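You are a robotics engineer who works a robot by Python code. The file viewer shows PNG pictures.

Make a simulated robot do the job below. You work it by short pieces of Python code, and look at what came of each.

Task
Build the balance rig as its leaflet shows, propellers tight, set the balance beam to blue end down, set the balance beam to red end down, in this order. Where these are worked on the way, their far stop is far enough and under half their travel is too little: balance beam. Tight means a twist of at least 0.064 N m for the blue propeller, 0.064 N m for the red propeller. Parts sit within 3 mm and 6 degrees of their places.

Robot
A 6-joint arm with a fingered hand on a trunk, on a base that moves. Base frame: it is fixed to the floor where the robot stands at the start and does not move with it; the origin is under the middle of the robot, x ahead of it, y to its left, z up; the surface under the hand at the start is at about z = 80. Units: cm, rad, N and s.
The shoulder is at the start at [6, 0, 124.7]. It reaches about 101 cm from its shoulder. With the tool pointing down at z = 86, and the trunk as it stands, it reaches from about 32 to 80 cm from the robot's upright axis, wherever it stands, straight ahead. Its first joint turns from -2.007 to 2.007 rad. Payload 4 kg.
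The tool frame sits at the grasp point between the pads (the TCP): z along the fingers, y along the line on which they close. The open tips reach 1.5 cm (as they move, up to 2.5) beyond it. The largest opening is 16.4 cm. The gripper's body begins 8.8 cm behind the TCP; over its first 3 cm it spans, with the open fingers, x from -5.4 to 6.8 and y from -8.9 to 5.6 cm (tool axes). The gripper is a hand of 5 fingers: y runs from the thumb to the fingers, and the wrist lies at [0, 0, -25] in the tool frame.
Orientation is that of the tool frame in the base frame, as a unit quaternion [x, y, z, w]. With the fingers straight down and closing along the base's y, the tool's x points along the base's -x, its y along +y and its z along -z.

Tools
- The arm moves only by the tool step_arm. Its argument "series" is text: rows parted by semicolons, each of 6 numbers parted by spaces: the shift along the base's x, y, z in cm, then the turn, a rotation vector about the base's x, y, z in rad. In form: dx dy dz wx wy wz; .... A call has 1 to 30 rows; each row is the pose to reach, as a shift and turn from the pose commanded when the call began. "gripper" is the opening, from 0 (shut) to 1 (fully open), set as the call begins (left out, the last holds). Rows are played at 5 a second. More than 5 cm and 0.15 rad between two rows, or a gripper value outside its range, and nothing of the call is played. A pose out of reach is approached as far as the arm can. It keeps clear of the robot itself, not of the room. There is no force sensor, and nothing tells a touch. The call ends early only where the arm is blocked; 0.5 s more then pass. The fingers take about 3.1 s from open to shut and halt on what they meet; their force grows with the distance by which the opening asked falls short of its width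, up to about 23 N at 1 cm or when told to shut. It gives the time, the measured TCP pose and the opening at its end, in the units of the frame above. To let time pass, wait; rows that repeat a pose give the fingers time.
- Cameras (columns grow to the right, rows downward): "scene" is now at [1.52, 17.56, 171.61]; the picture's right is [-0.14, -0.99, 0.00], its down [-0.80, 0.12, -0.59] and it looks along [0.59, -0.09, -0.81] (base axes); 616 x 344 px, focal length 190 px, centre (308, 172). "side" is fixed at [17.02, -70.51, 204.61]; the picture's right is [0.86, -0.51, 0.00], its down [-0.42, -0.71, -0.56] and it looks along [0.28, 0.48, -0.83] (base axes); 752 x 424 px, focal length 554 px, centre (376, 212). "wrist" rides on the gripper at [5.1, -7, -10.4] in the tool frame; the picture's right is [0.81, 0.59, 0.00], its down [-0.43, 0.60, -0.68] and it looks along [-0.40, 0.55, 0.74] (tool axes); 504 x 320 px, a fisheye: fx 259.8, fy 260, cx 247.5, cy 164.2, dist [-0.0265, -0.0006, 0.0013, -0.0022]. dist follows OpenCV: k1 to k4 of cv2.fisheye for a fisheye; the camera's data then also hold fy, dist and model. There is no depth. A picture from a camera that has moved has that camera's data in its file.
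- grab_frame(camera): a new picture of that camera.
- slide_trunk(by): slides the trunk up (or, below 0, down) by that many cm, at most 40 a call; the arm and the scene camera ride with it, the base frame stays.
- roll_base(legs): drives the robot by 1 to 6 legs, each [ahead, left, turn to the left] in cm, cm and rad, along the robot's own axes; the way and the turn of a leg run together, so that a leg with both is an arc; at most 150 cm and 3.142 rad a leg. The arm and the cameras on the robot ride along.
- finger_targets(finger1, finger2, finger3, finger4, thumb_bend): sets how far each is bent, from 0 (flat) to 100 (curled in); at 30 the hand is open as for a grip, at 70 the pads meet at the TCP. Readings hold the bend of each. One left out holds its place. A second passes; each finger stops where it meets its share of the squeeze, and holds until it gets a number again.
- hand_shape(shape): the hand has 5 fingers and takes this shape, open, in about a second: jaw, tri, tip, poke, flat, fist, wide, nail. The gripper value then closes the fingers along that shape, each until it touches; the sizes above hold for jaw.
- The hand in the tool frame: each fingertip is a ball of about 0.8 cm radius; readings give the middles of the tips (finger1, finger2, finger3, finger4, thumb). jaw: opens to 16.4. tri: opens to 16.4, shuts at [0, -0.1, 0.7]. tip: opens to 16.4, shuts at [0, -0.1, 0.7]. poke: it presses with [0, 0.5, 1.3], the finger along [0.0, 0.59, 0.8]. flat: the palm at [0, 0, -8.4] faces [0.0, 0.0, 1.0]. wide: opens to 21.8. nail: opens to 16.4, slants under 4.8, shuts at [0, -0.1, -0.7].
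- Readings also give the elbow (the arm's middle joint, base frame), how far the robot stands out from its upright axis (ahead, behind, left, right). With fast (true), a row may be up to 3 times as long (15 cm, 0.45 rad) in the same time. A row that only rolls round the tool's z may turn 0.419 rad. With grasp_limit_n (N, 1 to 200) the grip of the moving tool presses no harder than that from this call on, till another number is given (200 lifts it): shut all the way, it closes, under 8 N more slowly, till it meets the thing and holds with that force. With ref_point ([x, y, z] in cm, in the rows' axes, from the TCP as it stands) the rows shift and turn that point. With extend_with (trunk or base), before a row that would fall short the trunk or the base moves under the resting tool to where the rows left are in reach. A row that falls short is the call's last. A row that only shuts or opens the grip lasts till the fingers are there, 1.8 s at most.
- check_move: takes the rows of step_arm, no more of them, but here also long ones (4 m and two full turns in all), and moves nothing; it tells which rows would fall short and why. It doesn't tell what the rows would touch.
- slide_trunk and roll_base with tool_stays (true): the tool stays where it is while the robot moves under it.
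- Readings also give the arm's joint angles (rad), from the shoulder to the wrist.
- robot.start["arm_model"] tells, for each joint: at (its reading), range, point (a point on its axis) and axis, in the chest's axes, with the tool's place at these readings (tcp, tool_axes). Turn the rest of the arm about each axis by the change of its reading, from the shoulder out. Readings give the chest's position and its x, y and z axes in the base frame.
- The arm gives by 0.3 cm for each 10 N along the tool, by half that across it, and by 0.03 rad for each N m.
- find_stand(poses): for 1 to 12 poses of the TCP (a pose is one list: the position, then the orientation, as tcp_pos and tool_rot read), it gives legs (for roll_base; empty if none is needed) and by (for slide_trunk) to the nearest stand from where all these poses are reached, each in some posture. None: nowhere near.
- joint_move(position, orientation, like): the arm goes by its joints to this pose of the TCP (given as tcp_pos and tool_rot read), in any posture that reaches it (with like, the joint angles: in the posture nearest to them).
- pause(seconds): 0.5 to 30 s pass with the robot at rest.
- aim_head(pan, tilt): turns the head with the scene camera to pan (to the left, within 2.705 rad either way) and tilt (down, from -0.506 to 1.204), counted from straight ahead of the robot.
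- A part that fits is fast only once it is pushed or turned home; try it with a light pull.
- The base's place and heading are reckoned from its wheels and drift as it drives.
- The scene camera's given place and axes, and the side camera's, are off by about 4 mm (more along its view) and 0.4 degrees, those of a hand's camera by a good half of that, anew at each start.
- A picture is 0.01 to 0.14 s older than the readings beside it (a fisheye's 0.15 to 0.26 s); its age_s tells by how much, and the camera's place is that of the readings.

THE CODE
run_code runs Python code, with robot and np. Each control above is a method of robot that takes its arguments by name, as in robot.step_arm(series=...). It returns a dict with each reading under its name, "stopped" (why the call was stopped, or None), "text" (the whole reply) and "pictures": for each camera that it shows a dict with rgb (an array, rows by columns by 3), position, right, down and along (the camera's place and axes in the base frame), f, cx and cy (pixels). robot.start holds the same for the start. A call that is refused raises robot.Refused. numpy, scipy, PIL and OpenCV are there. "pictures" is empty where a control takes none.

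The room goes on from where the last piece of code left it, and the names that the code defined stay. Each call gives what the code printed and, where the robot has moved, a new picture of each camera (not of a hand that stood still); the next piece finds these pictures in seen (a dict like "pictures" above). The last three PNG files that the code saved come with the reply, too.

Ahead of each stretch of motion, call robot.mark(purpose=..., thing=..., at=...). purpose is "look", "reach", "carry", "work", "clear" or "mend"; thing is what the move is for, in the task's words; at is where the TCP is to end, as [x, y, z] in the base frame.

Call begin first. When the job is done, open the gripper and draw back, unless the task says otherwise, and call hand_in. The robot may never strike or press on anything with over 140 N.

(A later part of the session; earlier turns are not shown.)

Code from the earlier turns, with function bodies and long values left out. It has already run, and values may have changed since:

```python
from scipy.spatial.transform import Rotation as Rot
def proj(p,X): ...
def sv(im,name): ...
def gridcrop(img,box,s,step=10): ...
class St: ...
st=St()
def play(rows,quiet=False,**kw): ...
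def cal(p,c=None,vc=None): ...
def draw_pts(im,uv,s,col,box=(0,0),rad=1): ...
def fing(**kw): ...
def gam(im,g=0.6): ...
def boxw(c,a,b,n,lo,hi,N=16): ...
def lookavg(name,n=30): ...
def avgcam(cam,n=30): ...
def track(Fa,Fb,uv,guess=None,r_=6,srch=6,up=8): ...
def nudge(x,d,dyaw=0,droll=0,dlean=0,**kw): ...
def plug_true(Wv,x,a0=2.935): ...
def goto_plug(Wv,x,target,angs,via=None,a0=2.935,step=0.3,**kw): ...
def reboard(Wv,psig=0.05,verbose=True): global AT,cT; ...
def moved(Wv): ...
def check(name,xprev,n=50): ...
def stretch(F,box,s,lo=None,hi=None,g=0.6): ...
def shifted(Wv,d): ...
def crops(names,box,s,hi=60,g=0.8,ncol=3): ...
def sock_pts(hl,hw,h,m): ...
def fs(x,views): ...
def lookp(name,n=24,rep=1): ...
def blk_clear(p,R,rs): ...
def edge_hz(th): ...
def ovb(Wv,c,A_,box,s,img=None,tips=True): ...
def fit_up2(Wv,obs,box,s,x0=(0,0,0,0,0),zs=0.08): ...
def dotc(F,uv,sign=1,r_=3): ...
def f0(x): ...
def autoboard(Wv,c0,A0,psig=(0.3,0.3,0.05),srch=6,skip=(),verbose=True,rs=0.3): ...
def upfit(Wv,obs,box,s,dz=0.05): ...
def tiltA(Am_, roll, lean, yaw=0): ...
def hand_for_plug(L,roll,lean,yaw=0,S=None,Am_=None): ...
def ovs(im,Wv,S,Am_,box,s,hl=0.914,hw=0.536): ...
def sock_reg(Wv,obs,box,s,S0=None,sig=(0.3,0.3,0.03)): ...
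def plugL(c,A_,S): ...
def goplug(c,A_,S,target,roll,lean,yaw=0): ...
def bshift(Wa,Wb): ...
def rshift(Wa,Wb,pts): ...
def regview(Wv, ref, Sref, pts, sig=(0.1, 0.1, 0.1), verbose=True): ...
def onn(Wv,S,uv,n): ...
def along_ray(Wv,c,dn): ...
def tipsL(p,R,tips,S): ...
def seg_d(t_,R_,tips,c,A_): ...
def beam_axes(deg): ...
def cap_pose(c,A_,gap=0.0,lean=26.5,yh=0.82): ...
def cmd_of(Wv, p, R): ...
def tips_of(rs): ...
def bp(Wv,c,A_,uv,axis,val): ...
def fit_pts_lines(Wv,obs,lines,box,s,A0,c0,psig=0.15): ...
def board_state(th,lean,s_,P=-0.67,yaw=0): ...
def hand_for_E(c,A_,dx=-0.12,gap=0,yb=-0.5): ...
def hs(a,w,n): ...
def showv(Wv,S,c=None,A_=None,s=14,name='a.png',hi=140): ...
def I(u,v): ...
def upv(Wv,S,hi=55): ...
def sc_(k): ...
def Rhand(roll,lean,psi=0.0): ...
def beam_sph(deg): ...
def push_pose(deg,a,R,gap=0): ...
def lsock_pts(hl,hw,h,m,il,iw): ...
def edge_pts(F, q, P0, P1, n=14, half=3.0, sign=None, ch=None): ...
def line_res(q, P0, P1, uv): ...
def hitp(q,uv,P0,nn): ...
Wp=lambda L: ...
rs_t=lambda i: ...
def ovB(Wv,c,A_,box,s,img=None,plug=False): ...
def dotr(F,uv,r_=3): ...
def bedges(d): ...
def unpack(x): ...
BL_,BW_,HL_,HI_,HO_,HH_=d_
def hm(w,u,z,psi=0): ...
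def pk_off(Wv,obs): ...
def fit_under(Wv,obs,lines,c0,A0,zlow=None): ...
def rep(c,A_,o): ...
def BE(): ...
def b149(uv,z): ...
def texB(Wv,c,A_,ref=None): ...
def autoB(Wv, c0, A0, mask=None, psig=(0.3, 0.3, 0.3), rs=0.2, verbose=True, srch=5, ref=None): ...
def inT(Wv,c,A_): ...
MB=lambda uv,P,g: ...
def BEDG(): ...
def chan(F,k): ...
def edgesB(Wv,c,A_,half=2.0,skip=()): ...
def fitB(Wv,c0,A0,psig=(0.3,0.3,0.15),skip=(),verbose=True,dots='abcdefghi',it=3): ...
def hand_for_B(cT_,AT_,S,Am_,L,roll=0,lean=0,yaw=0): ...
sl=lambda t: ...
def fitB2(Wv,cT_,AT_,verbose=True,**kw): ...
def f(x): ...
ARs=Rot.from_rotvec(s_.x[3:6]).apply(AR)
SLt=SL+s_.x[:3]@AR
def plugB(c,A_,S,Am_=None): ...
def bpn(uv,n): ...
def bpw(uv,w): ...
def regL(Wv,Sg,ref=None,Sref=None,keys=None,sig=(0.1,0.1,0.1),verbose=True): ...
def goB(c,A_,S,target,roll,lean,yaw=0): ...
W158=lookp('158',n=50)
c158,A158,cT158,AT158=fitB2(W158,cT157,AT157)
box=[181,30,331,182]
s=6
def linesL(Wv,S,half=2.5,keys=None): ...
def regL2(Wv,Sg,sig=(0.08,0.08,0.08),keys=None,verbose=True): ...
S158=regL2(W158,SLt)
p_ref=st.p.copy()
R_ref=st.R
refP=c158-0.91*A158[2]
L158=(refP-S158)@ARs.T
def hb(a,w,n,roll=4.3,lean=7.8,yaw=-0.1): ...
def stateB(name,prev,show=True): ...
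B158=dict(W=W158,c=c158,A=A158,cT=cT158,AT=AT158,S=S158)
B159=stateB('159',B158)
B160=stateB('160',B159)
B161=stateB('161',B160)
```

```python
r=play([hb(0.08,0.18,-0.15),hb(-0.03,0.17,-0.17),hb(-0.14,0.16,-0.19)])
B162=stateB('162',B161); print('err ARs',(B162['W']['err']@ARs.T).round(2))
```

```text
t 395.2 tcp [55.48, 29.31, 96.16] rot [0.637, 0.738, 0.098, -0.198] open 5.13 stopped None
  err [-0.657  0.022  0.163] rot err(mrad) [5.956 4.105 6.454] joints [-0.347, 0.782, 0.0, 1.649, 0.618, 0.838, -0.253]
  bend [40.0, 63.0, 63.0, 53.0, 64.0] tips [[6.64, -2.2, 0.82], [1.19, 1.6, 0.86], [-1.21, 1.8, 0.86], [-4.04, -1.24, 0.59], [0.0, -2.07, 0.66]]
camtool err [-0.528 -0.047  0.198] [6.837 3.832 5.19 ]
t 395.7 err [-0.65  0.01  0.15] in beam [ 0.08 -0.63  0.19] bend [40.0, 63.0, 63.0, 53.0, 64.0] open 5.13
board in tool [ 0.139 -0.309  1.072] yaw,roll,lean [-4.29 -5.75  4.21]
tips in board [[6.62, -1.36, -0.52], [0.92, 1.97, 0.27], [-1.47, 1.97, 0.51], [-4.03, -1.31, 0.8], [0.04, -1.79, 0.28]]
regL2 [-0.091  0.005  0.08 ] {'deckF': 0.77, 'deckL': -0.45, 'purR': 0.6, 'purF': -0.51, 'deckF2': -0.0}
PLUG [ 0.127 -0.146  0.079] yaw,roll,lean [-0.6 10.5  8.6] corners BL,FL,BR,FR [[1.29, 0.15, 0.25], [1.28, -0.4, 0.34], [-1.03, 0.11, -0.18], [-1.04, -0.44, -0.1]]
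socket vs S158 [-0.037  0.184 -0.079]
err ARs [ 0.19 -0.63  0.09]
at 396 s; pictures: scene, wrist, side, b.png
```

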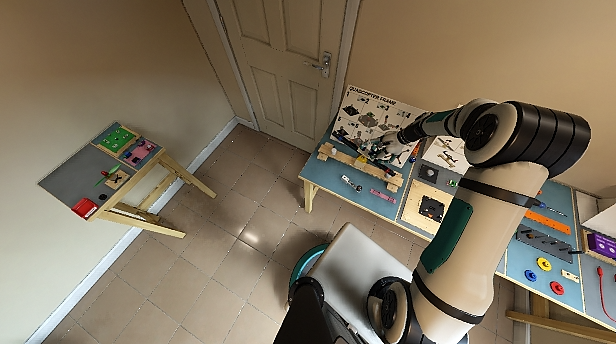

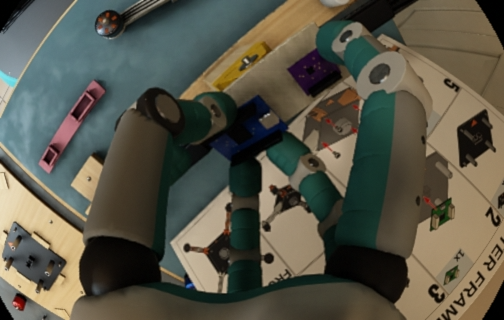

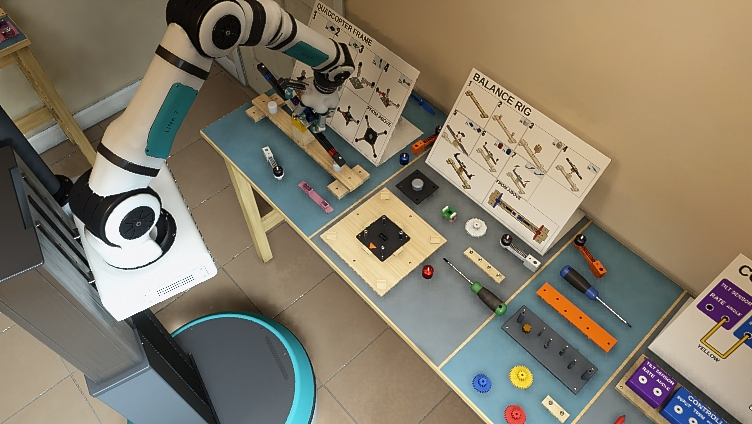

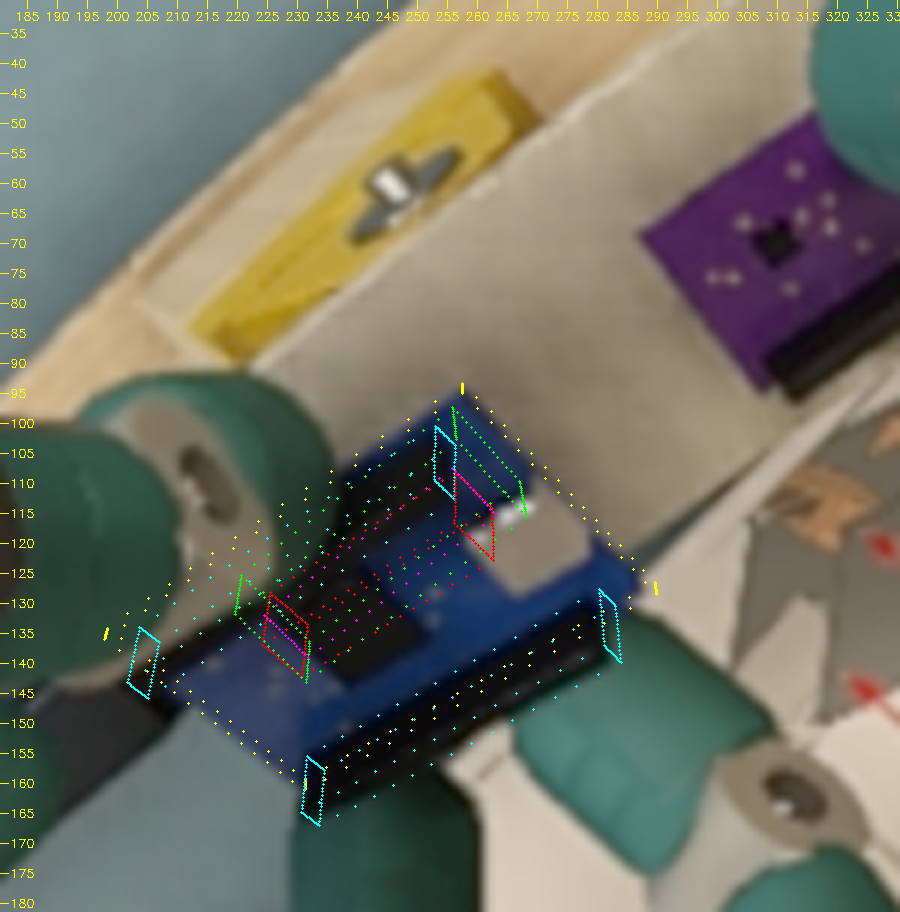

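```python
r=play([hb(-0.15,0.15,-0.08),hb(-0.17,0.14,0.03)])
B163=stateB('163',B162); print('err ARs',(B163['W']['err']@ARs.T).round(2))
def purple(Wv,S):
    c,A_=autoboard(Wv,S+np.array([5.18,0,0.16])@ARs,ARs,psig=(0.2,0.2,0.1),rs=0.01,verbose=False); return c
for B in (B161,B162,B163):
    cp=purple(B['W'],B['S']); print('purple rel S',((cp-B['S'])@ARs.T).round(3),'blue plug rel purple',((B['c']-0.91*B['A'][2]-cp)@ARs.T+np.array([5.18,0,0.16])).round(3))
```

```text
t 396.3 tcp [55.56, 29.34, 96.16] rot [0.638, 0.738, 0.097, -0.197] open 5.13 stopped None
  err [-0.58   0.159 -0.033] rot err(mrad) [2.811 4.106 5.171] joints [-0.346, 0.78, 0.0, 1.651, 0.618, 0.838, -0.257]
  bend [40.0, 63.0, 62.0, 53.0, 64.0] tips [[6.64, -2.2, 0.82], [1.19, 1.6, 0.86], [-1.21, 1.8, 0.86], [-4.04, -1.24, 0.59], [0.0, -2.07, 0.66]]
camtool err [-0.476 -0.116  0.123] [6.088 1.842 3.984]
t 396.8 err [-0.58  0.16 -0.03] in beam [ 0.27 -0.53  0.07] bend [40.0, 63.0, 62.0, 53.0, 64.0] open 5.13
board in tool [ 0.127 -0.24   1.234] yaw,roll,lean [-4.14 -7.1   4.03]
tips in board [[6.64, -1.45, -0.52], [0.97, 1.89, 0.39], [-1.42, 1.89, 0.69], [-3.97, -1.38, 1.05], [0.08, -1.87, 0.44]]
regL2 [ 0.026 -0.009  0.101] {'deckF': 0.37, 'deckL': -0.61, 'purR': 0.4, 'purF': -0.29, 'deckF2': -0.02}
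PLUG [ 0.087 -0.094  0.032] yaw,roll,lean [-0.5 11.8  8.3] corners BL,FL,BR,FR [[1.24, 0.2, 0.23], [1.24, -0.34, 0.31], [-1.07, 0.15, -0.25], [-1.07, -0.39, -0.17]]
socket vs S158 [-0.012  0.175  0.022]
err ARs [ 0.25 -0.53 -0.13]
purple rel S [ 5.141 -0.084  0.186] blue plug rel purple [ 0.159 -0.     0.029]
purple rel S [ 5.109 -0.085  0.142] blue plug rel purple [ 0.198 -0.061  0.097]
purple rel S [ 5.122 -0.083  0.184] blue plug rel purple [ 0.145 -0.011  0.008]
at 397 s; pictures: scene, wrist, side, b.png
```

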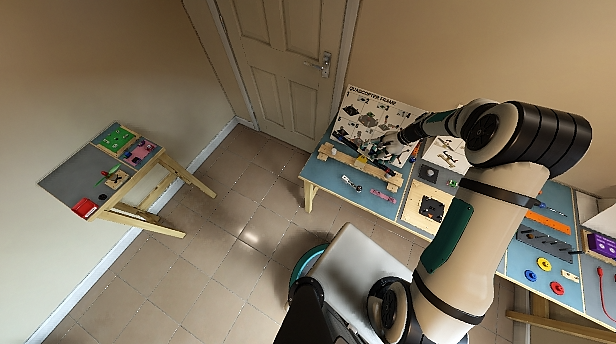

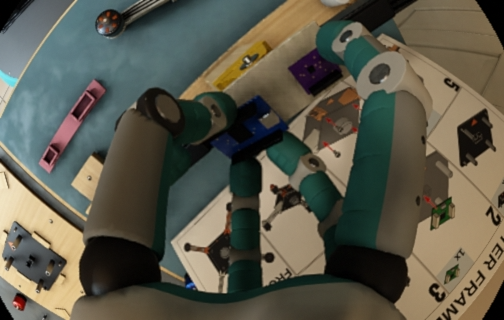

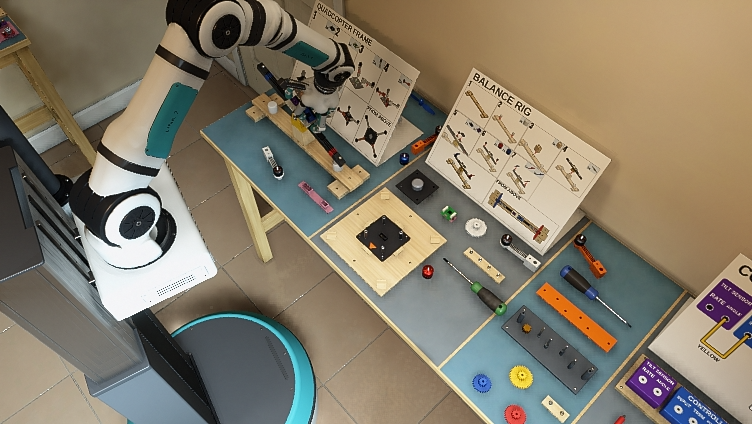

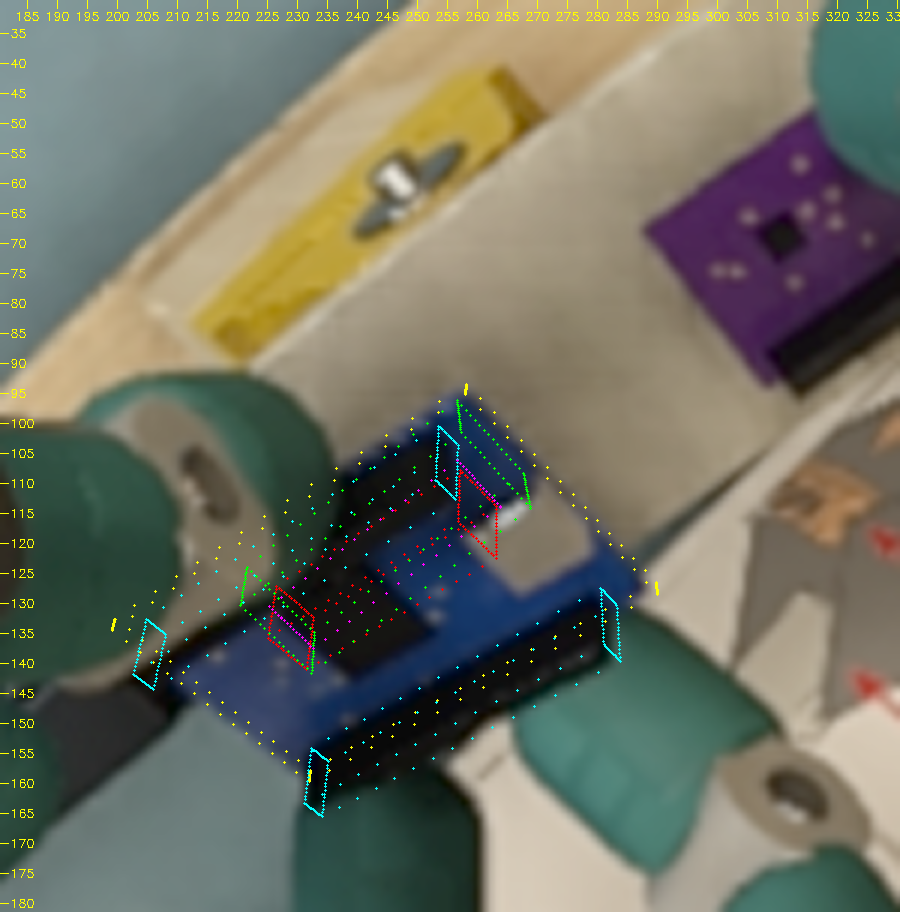

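```python
r=play([hb(-0.17,0.05,0.03),hb(-0.20,-0.02,0.03),hb(-0.27,-0.03,0.03),hb(-0.33,-0.03,0.03)])
def stateB2(name,prev):
    B=stateB(name,prev); cp=purple(B['W'],B['S']); B['Sp']=cp-np.array([5.16,0,0.16])@ARs; print('by purple:',end=' '); B['L'],_=plugB(B['c'],B['A'],B['Sp']); print('err ARs',(B['W']['err']@ARs.T).round(2)); return B
B164=stateB2('164',B163)
```

```text
t 398.1 tcp [55.6, 29.19, 96.16] rot [0.638, 0.738, 0.099, -0.196] open 5.96 stopped None
  err [-0.406  0.191  0.022] rot err(mrad) [4.479 0.072 4.198] joints [-0.344, 0.775, 0.0, 1.662, 0.621, 0.829, -0.264]
  bend [36.0, 64.0, 63.0, 53.0, 63.0] tips [[7.52, -2.48, 0.79], [1.19, 1.6, 0.86], [-1.21, 1.8, 0.86], [-4.04, -1.24, 0.59], [-0.05, -2.24, 0.51]]
camtool err [-0.43  -0.062  0.068] [ 7.83  -1.498  2.365]
t 398.6 err [-0.45  0.16  0.06] in beam [ 0.21 -0.4   0.15] bend [35.0, 63.0, 62.0, 53.0, 64.0] open 6.02
board in tool [ 0.285 -0.251  1.146] yaw,roll,lean [ -4.54 -10.71   4.02]
tips in board [[7.31, -1.43, -0.99], [0.79, 1.9, 0.28], [-1.57, 1.88, 0.73], [-4.05, -1.43, 1.24], [-0.06, -1.78, 0.36]]
regL2 [-0.025 -0.081 -0.063] {'deckF': 0.4, 'deckL': -0.04, 'purR': 0.05, 'purF': -0.59, 'deckF2': 0.0}
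PLUG [ 0.16  -0.166  0.209] yaw,roll,lean [-1.2 15.6  8. ] corners BL,FL,BR,FR [[1.3, 0.13, 0.49], [1.29, -0.42, 0.56], [-0.97, 0.09, -0.15], [-0.98, -0.46, -0.07]]
socket vs S158 [-0.036  0.094 -0.042]
by purple: PLUG [ 0.176 -0.079  0.201] yaw,roll,lean [-1.2 15.6  8. ] corners BL,FL,BR,FR [[1.32, 0.21, 0.48], [1.31, -0.33, 0.56], [-0.95, 0.17, -0.15], [-0.97, -0.37, -0.08]]
err ARs [ 0.26 -0.4  -0.03]
at 399 s; pictures: scene, wrist, side, b.png
```

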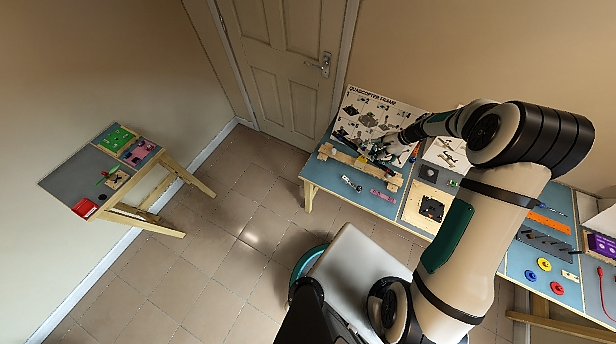

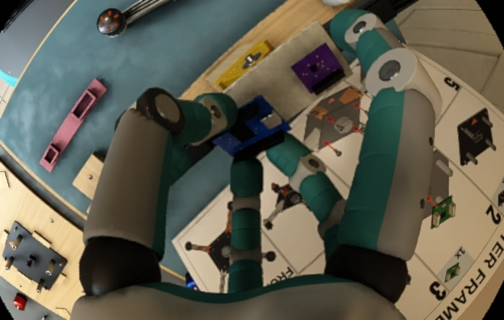

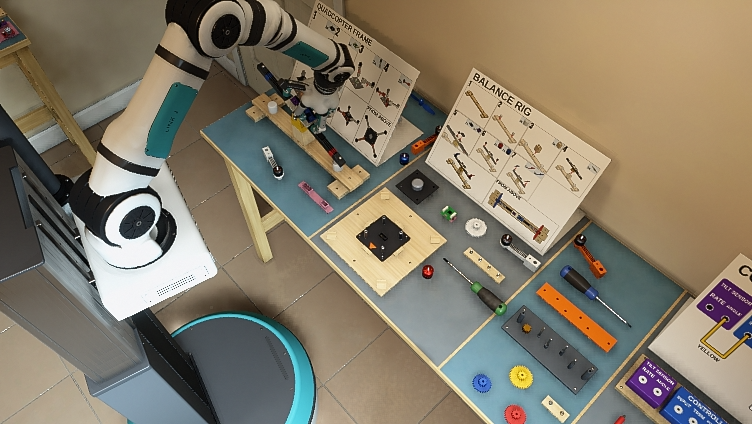

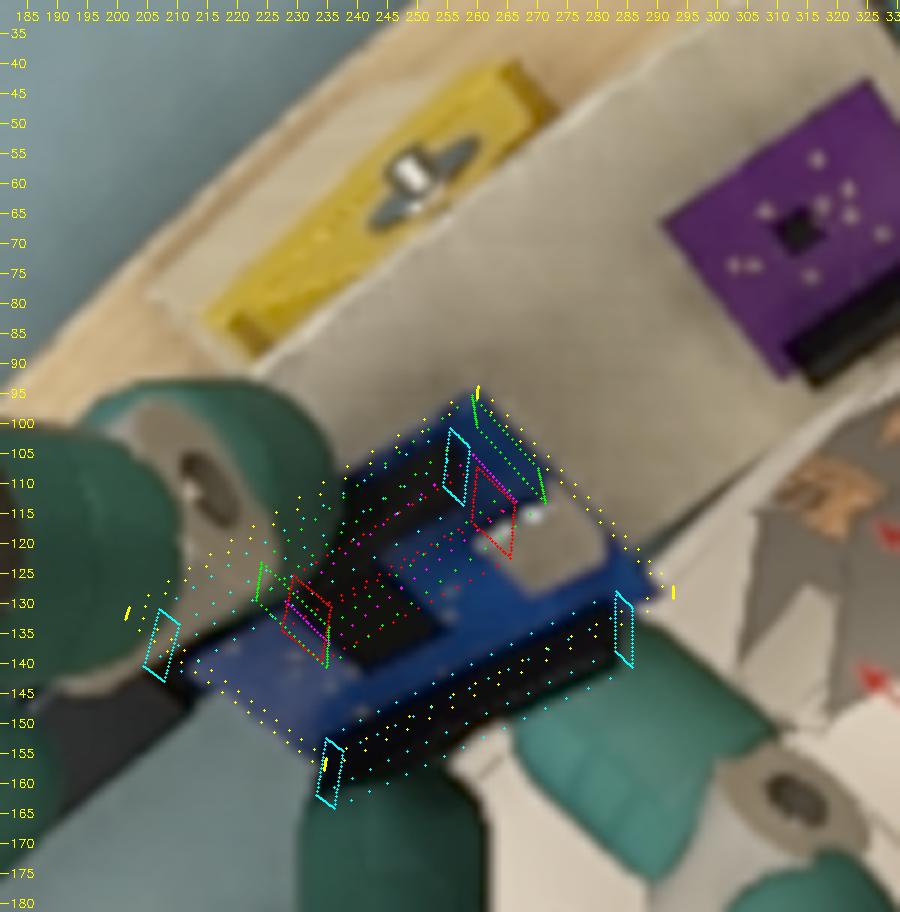

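```python
B=B164; piv=B['c']+np.array([-1.18,0,-0.91])@B['A']-0.12*ARs[2]
dR=Rot.from_matrix(tiltA(ARs,B['ang'][1]-5,1.0,-0.3).T@B['A']); w_=dR.as_rotvec(); print(np.degrees(ARs@w_))
p0,R0=st.p.copy(),st.R
rows=[]
for t in (0.2,0.45,0.7,0.9,1.0):
    d=Rot.from_rotvec(w_*t); rows.append((piv+d.apply(p0-piv)+t*np.array([0.03,0,-0.08])@ARs,d*R0))
print('f1 end',((rows[-1][0]+rows[-1][1].apply(B['W']['tips'][0])-B['S'])@ARs.T).round(2))
r=play(rows)
B165=stateB2('165',B164)
```

```text
[-7.136 -5.046 -0.519]
f1 end [ 7.42 -1.62  1.26]
t 399.8 tcp [55.31, 29.15, 96.29] rot [0.654, 0.736, 0.122, -0.124] open 6.02 stopped None
  err [-0.355 -0.037  0.157] rot err(mrad) [ 1.942 -1.853  6.84 ] joints [-0.394, 0.698, 0.0, 1.777, 0.581, 0.634, -0.197]
  bend [35.0, 64.0, 62.0, 53.0, 64.0] tips [[7.49, -2.34, 0.65], [1.03, 1.7, 0.89], [-1.21, 1.8, 0.86], [-4.04, -1.24, 0.59], [-0.01, -1.98, 0.68]]
camtool err [-0.381 -0.21   0.111] [ 3.019 -3.31   5.732]
t 400.3 err [-0.35 -0.03  0.16] in beam [-0.01 -0.35  0.16] bend [35.0, 64.0, 62.0, 53.0, 64.0] open 6.02
board in tool [ 0.202 -0.193  1.17 ] yaw,roll,lean [ -2.82 -12.32   3.89]
tips in board [[7.33, -1.7, -1.2], [0.78, 1.92, 0.25], [-1.41, 1.87, 0.76], [-3.96, -1.36, 1.38], [-0.01, -1.83, 0.38]]
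regL2 [ 0.04  -0.083 -0.021] {'deckF': -0.08, 'deckL': -0.04, 'purR': 0.03, 'purF': -0.05, 'deckF2': 0.12}
PLUG [ 0.113 -0.063  0.031] yaw,roll,lean [ 1.2 12.   0.8] corners BL,FL,BR,FR [[1.26, 0.24, 0.27], [1.27, -0.31, 0.28], [-1.05, 0.18, -0.22], [-1.04, -0.37, -0.21]]
socket vs S158 [ 0.004  0.011 -0.063]
by purple: PLUG [ 0.129 -0.003  0.012] yaw,roll,lean [ 1.2 12.   0.8] corners BL,FL,BR,FR [[1.28, 0.3, 0.25], [1.29, -0.25, 0.26], [-1.03, 0.24, -0.24], [-1.02, -0.31, -0.23]]
err ARs [ 0.1  -0.35  0.13]
at 400 s; pictures: scene, wrist, side, b.png
```

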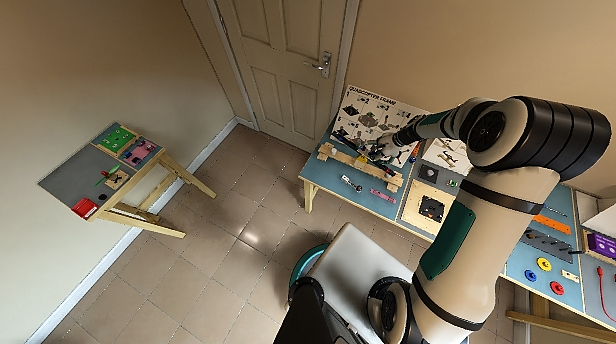

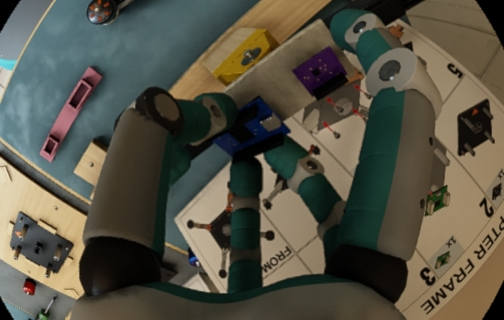

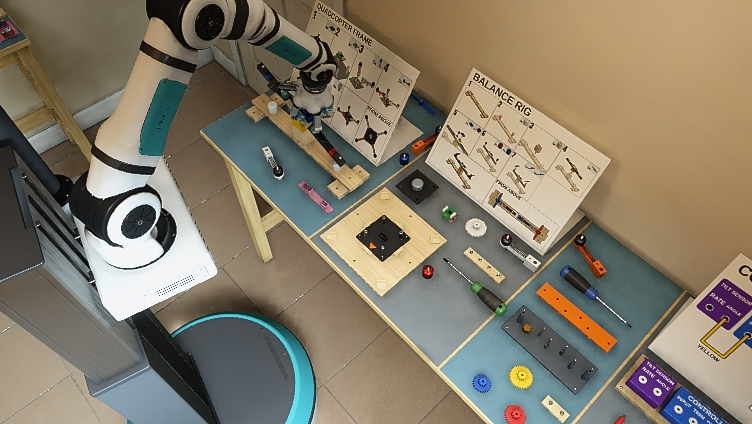

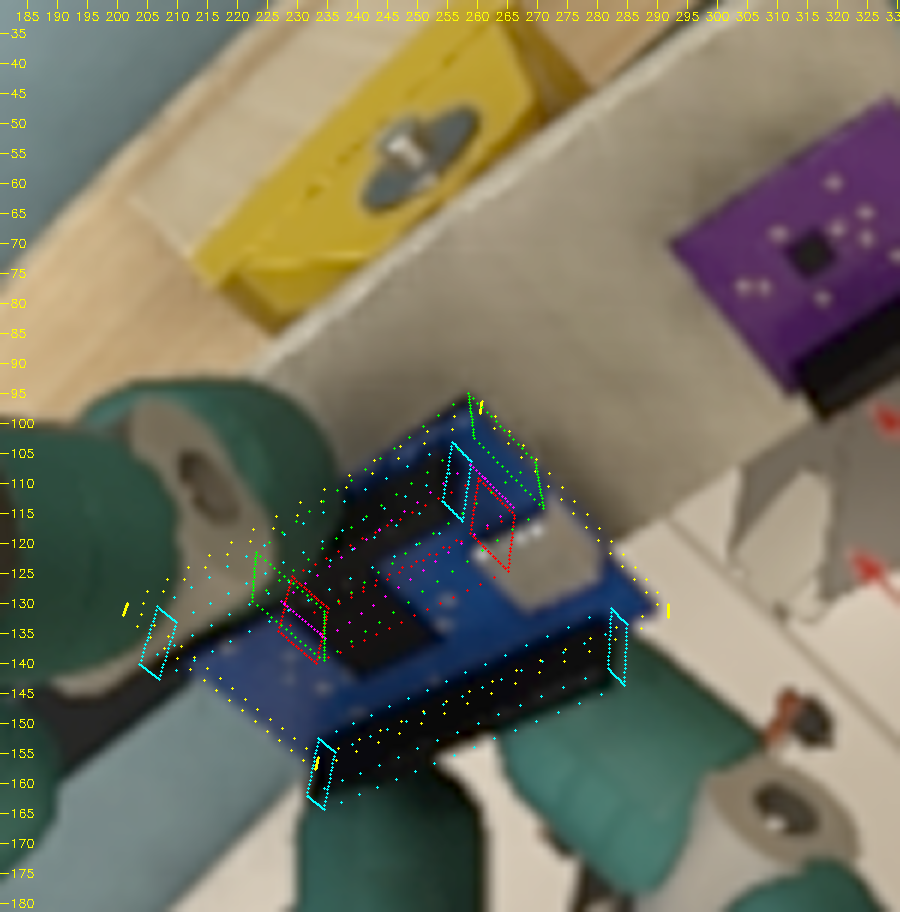

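```python
p0,R0=st.p.copy(),st.R
def hc(a,w,n): return (p0+np.array([a,w,n])@ARs,R0)
r=play([hc(0,0,0.14),hc(-0.03,0,0.27),hc(-0.10,0,0.29)])
B166=stateB2('166',B165)
```

```text
t 401.1 tcp [55.32, 29.17, 96.53] rot [0.654, 0.736, 0.121, -0.124] open 6.02 stopped None
  err [-0.386  0.173  0.16 ] rot err(mrad) [ 0.474 -0.539  7.088] joints [-0.393, 0.693, 0.0, 1.78, 0.581, 0.635, -0.199]
  bend [35.0, 64.0, 62.0, 53.0, 64.0] tips [[7.49, -2.34, 0.65], [1.03, 1.7, 0.89], [-1.21, 1.8, 0.86], [-4.04, -1.24, 0.59], [-0.01, -1.98, 0.68]]
camtool err [-0.336 -0.093  0.022] [ 1.434 -2.969  7.784]
t 401.6 err [-0.37  0.14  0.18] in beam [ 0.14 -0.33  0.24] bend [35.0, 64.0, 62.0, 53.0, 64.0] open 6.02
board in tool [ 0.209 -0.186  1.26 ] yaw,roll,lean [ -2.87 -11.82   3.  ]
tips in board [[7.35, -1.73, -1.02], [0.78, 1.91, 0.32], [-1.4, 1.87, 0.81], [-3.96, -1.35, 1.45], [-0.0, -1.83, 0.5]]
regL2 [-0.089  0.037  0.065] {'deckF': -0.13, 'deckL': -0.08, 'purR': 0.11, 'purF': -0.05, 'deckF2': 0.26}
PLUG [ 0.096 -0.077  0.164] yaw,roll,lean [ 1.3 11.4 -0. ] corners BL,FL,BR,FR [[1.25, 0.22, 0.4], [1.26, -0.33, 0.4], [-1.07, 0.17, -0.07], [-1.05, -0.38, -0.07]]
socket vs S158 [-0.085  0.048  0.003]
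by purple: PLUG [ 0.113 -0.007  0.112] yaw,roll,lean [ 1.3 11.4 -0. ] corners BL,FL,BR,FR [[1.26, 0.29, 0.35], [1.28, -0.26, 0.35], [-1.05, 0.24, -0.12], [-1.04, -0.31, -0.12]]
err ARs [ 0.27 -0.33  0.09]
at 402 s; pictures: scene, wrist, side, b.png
```

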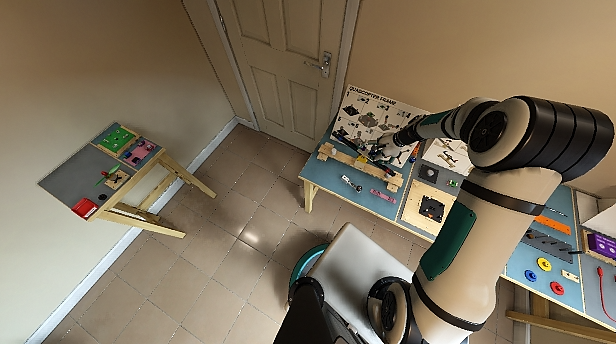

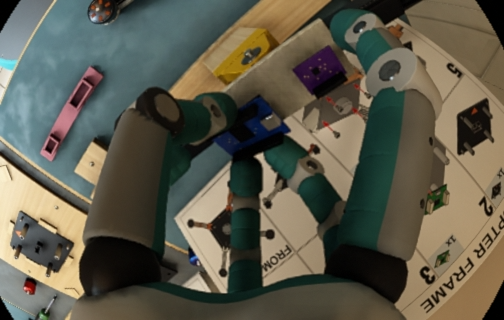

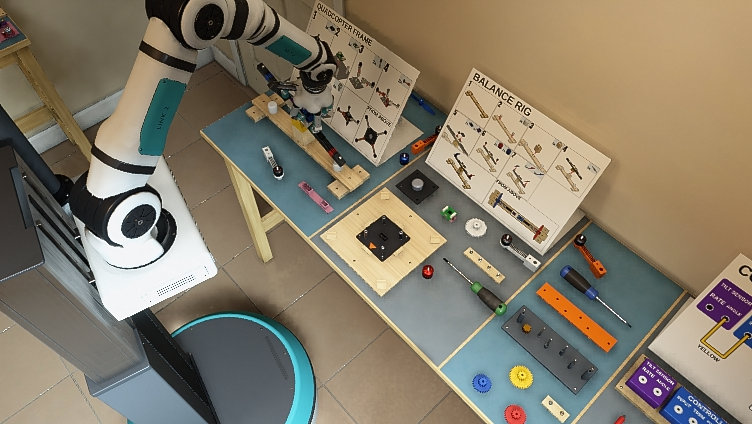

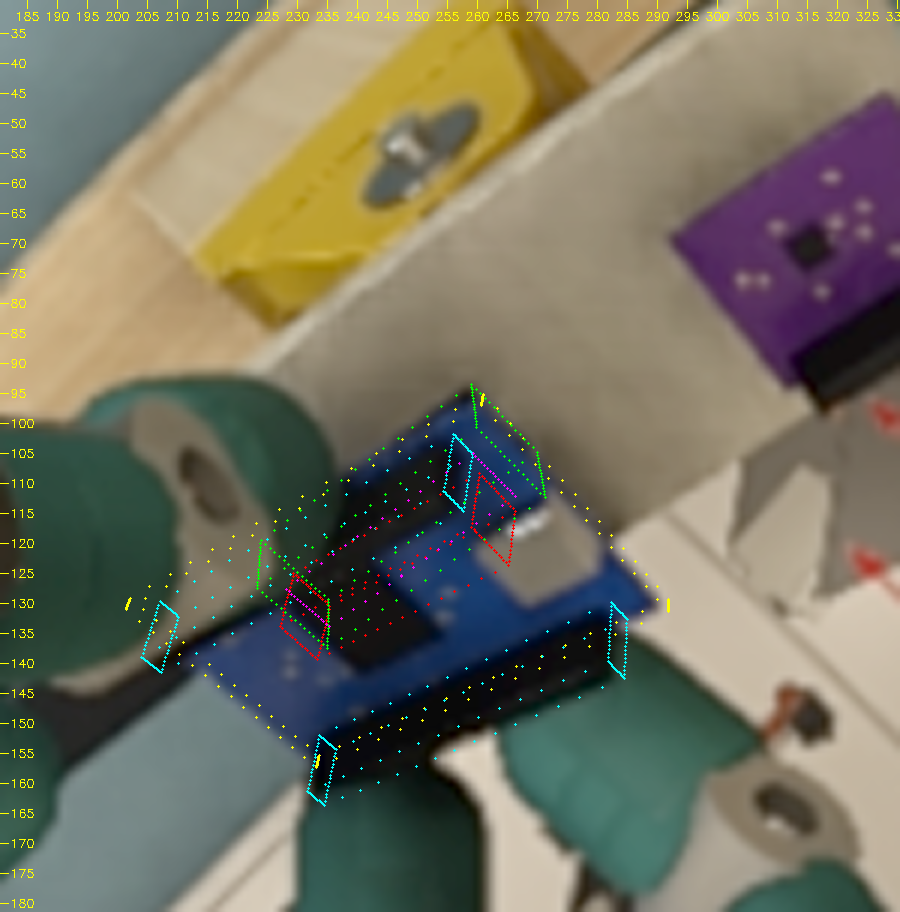

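```python
r=play([hc(-0.17,0,0.28),hc(-0.25,0,0.27)])
B167=stateB2('167',B166)
TP={'usb':(268,123),'chip':(252,136),'purFR':(294,69),'purchip':(315,70),'f2':(268,155),'thumb':(212,111)}
bshift(B165['W'],B166['W']); bshift(B166['W'],B167['W'])
```

```text
t 402.1 tcp [55.37, 29.09, 96.42] rot [0.654, 0.736, 0.122, -0.124] open 6.02 stopped None
  err [-0.364  0.224  0.121] rot err(mrad) [ 1.942 -1.853  6.84 ] joints [-0.389, 0.693, 0.0, 1.78, 0.583, 0.635, -0.202]
  bend [35.0, 64.0, 62.0, 53.0, 64.0] tips [[7.49, -2.34, 0.65], [1.08, 1.56, 0.78], [-1.21, 1.8, 0.86], [-4.04, -1.24, 0.59], [-0.01, -1.98, 0.68]]
camtool err [-0.457  0.028  0.14 ] [ 3.571 -2.724  7.326]
t 402.6 err [-0.36  0.21  0.12] in beam [ 0.22 -0.31  0.21] bend [35.0, 64.0, 62.0, 53.0, 64.0] open 6.02
board in tool [ 0.297 -0.259  1.144] yaw,roll,lean [ -3.29 -14.43   3.55]
tips in board [[7.19, -1.56, -1.46], [0.74, 1.85, 0.3], [-1.5, 1.92, 0.81], [-3.99, -1.34, 1.53], [-0.08, -1.76, 0.39]]
regL2 [-0.064 -0.005 -0.035] {'deckF': -0.1, 'deckL': 0.06, 'purR': -0.04, 'purF': -0.0, 'deckF2': 0.1}
PLUG [ 0.151 -0.152  0.301] yaw,roll,lean [ 0.6 14.2  0.5] corners BL,FL,BR,FR [[1.29, 0.14, 0.59], [1.3, -0.41, 0.59], [-1.0, 0.11, 0.01], [-0.99, -0.44, 0.01]]
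socket vs S158 [-0.149  0.043 -0.032]
by purple: PLUG [ 0.16  -0.098  0.265] yaw,roll,lean [ 0.6 14.2  0.5] corners BL,FL,BR,FR [[1.3, 0.19, 0.55], [1.31, -0.36, 0.56], [-0.99, 0.16, -0.03], [-0.98, -0.39, -0.02]]
err ARs [ 0.31 -0.31  0.01]
{'usb': ([-0.75, -1.12], 0.94), 'chip': ([0.12, -0.88], 1.0), 'purFR': ([0.12, -0.88], 0.99), 'purchip': ([-0.38, -1.0], 0.99), 'f2': ([-0.25, -1.0], 0.99), 'thumb': ([0.12, 0.0], 0.99)}
{'usb': ([0.75, 0.12], 0.93), 'chip': ([0.38, -0.25], 1.0), 'purFR': ([1.12, -1.12], 0.99), 'purchip': ([1.25, -1.12], 0.99), 'f2': ([0.0, 0.0], 0.99), 'thumb': ([0.0, 0.0], 0.99)}
at 403 s; pictures: scene, wrist, side, b.png
```

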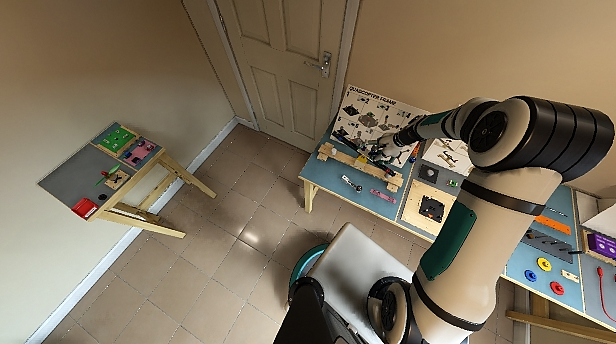

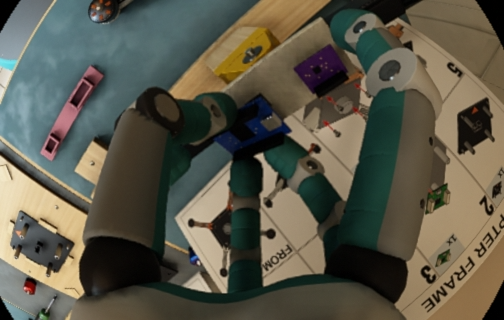

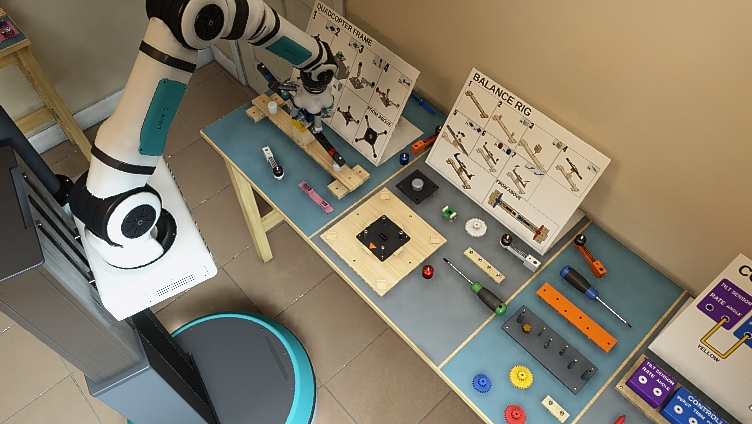

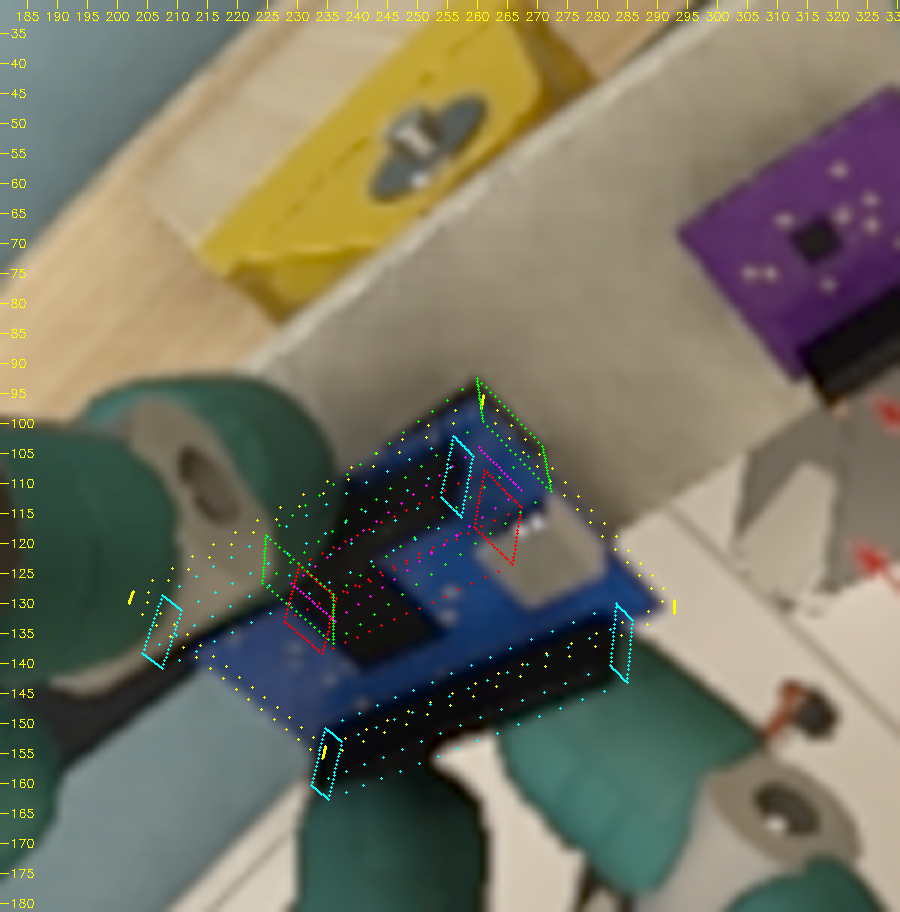

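```python
r=fing(finger2=59,finger3=59,thumb_bend=59)
W168=lookp('168',n=60)
box=[181,50,331,182]; s=7
sv(stretch(W168['F'],box,s,lo=0,hi=130,g=0.6),'a.png')
sv(ovB(W168,B167['c'],B167['A'],box,s),'b.png')
```

```text
t 403.9 tcp [55.39, 29.04, 96.41] rot [0.654, 0.736, 0.122, -0.124] open 6.06 stopped None
  err [-0.344  0.174  0.111] rot err(mrad) [ 1.942 -1.853  6.84 ] joints [-0.391, 0.693, 0.0, 1.782, 0.581, 0.634, -0.201]
  bend [35.0, 61.0, 59.0, 53.0, 59.0] tips [[7.49, -2.34, 0.65], [1.48, 2.04, 0.83], [-1.67, 2.3, 0.91], [-4.04, -1.24, 0.59], [0.08, -3.14, 0.71]]
camtool err [-0.442  0.004  0.124] [ 2.561 -3.188  6.99 ]
t 404.4 err [-0.34  0.17  0.11] in beam [ 0.19 -0.3   0.19] bend [35.0, 59.0, 58.0, 53.0, 59.0] open 6.06
at 404 s; pictures: scene, wrist, side, a.png, b.png
```

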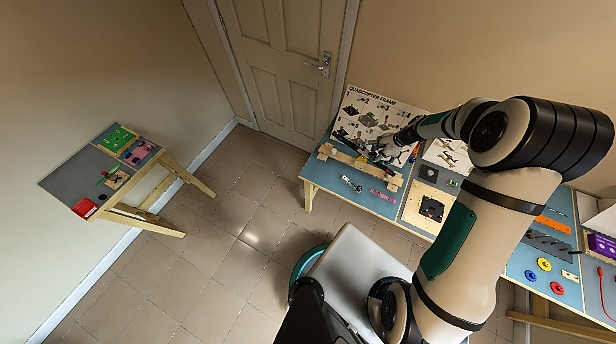

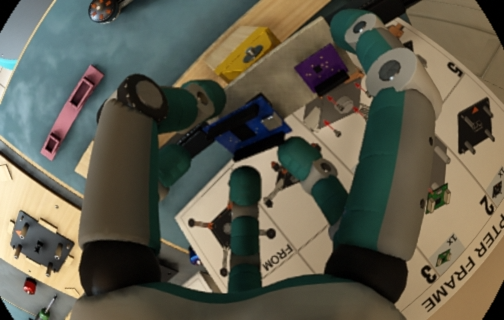

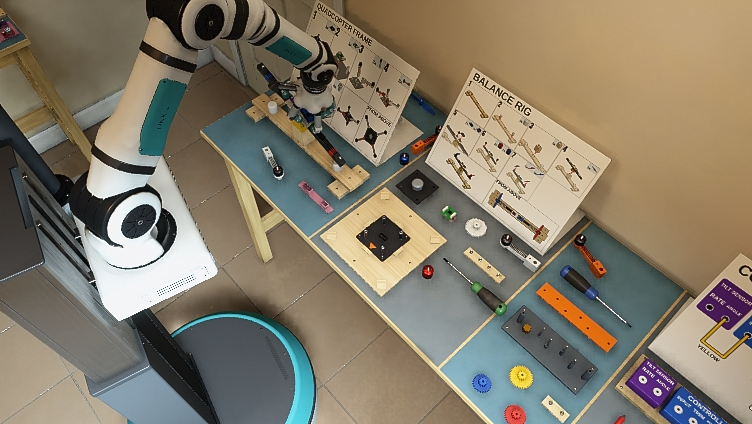

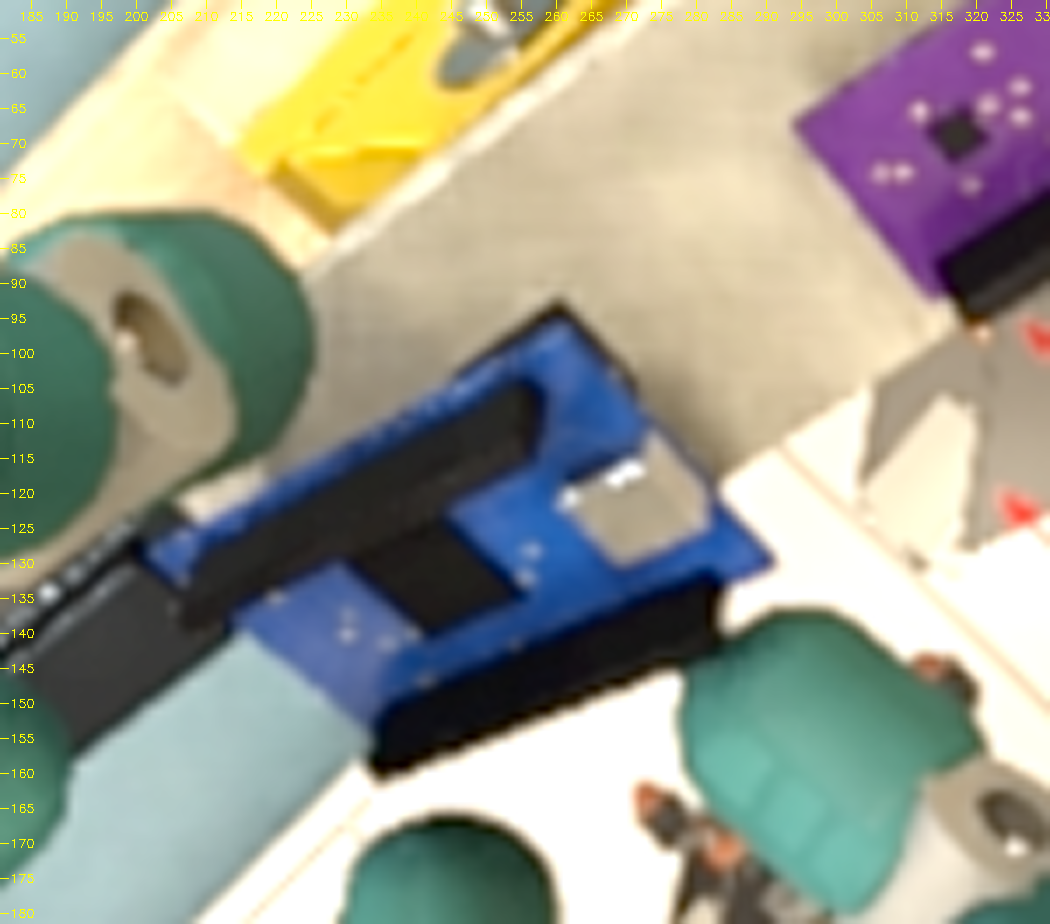

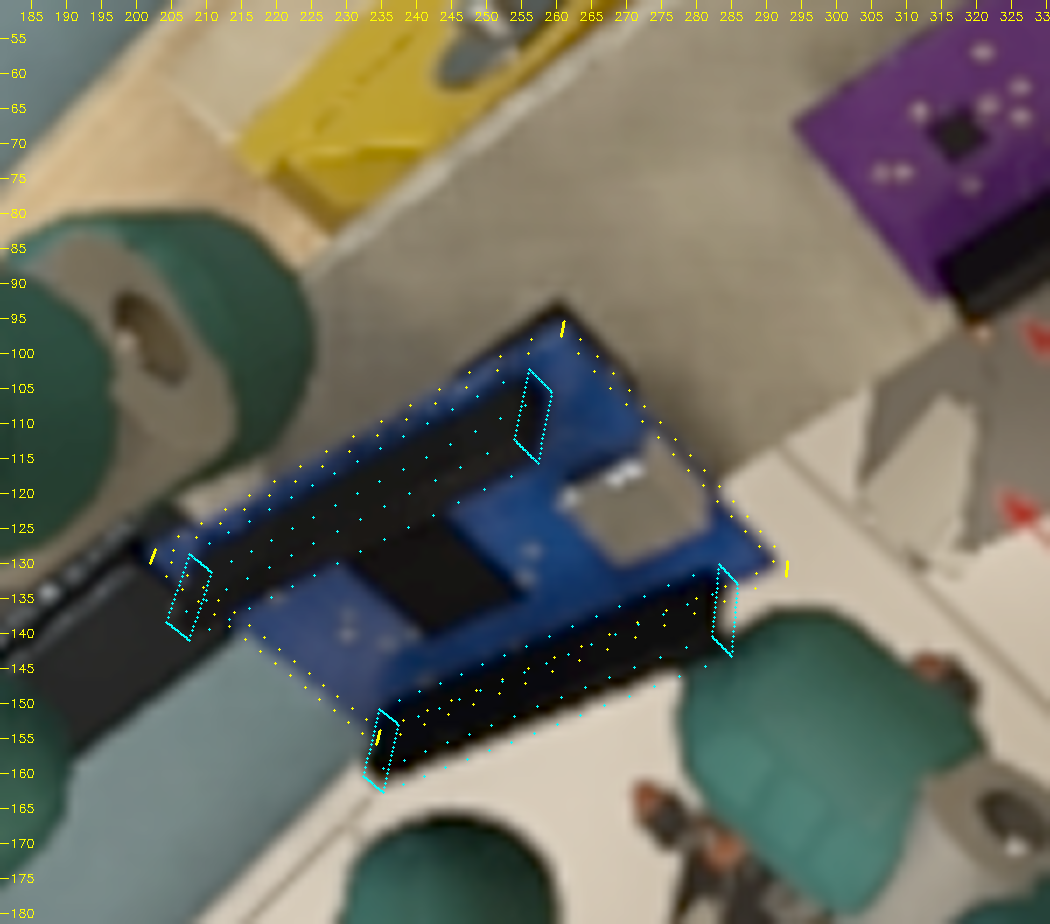

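```python
W168['F']=lookavg('168',100)['F']
def fullB(Wv,c0,A0,Sg):
    c,A_=autoB(Wv,c0,A0,psig=(0.3,0.3,0.1),mask=lambda uv,P,g: ~((g==0)&(P[:,1]<-0.2)),verbose=False)
    for i in range(2): c,A_=fitB(Wv,c,A_,verbose=(i==1))
    S=regL2(Wv,Sg,sig=(0.1,0.1,0.1)); L,ang=plugB(c,A_,S); cp=purple(Wv,S); Sp=cp-np.array([5.16,0,0.16])@ARs; print('by purple',end=' '); L,ang=plugB(c,A_,Sp)
    return dict(W=Wv,c=c,A=A_,S=S,Sp=Sp,L=L,ang=ang)
B168=fullB(W168,B167['c'],B167['A'],B167['S']); inT(W168,B168['c'],B168['A'])
bx=[195,85,300,170]; sv(ovs(ovB(W168,B168['c'],B168['A'],bx,10,plug=True),W168,B168['S'],ARs,bx,10,hl=1.42,hw=.525),'b.png')
Sd=avgcam('side',40); b1=[290,95,325,128]; im=gridcrop(gam(np.clip(Sd['F'],0,255),0.55),b1,26,5)
draw_pts(im,proj(cal(Sd),boxw(B168['c']-B168['S']+SLt,*B168['A'],[-BL_,-BW_,-.16],[BL_,BW_,0]))+np.array([-1.25,-.8]),26,(255,255,0),b1,1); sv(im,'c.png')
```

```text
camtool err [-0.442  0.004  0.124] [ 2.561 -3.188  6.99 ]
shift [-0.019  0.021 -0.027] turn [-0.14 -0.25 -0.24] sd [0.05 0.05 0.06] [0.4 0.4 0.4] 
  res {'pcbL1': 0.38, 'pcbL2': -1.44, 'pcbR': -0.16, 'fhFb': 0.55, 'fhBtL': -0.19, 'fhBtR': -0.41, 'fhL': -0.69, 'bhFb': 0.08, 'bhBt': -0.08, 'bhR': -0.22, 'chL': -0.39, 'chB': 0.1, 'chR': 0.02, 'usF': -0.01, 'usB': 0.0, 'usR': 0.49}
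regL2 [ 0.049 -0.015 -0.016] {'deckF': -0.06, 'deckL': 0.02, 'purR': -0.03, 'purF': 0.02, 'deckF2': 0.04}
PLUG [ 0.043 -0.023  0.133] yaw,roll,lean [ 0.8 13.9  0.7] corners BL,FL,BR,FR [[1.18, 0.27, 0.41], [1.19, -0.28, 0.42], [-1.11, 0.23, -0.15], [-1.1, -0.32, -0.15]]
by purple PLUG [0.046 0.029 0.103] yaw,roll,lean [ 0.8 13.9  0.7] corners BL,FL,BR,FR [[1.19, 0.32, 0.38], [1.2, -0.23, 0.39], [-1.1, 0.28, -0.18], [-1.1, -0.27, -0.18]]
board in tool [ 0.255 -0.149  1.332] yaw,roll,lean [ -3.02 -14.16   3.73]
tips in board [[7.28, -1.71, -1.27], [1.44, 2.64, 0.5], [-2.18, 2.61, 1.15], [-3.91, -1.44, 1.67], [0.14, -3.03, 0.4]]
at 404 s; pictures: b.png, c.png
```

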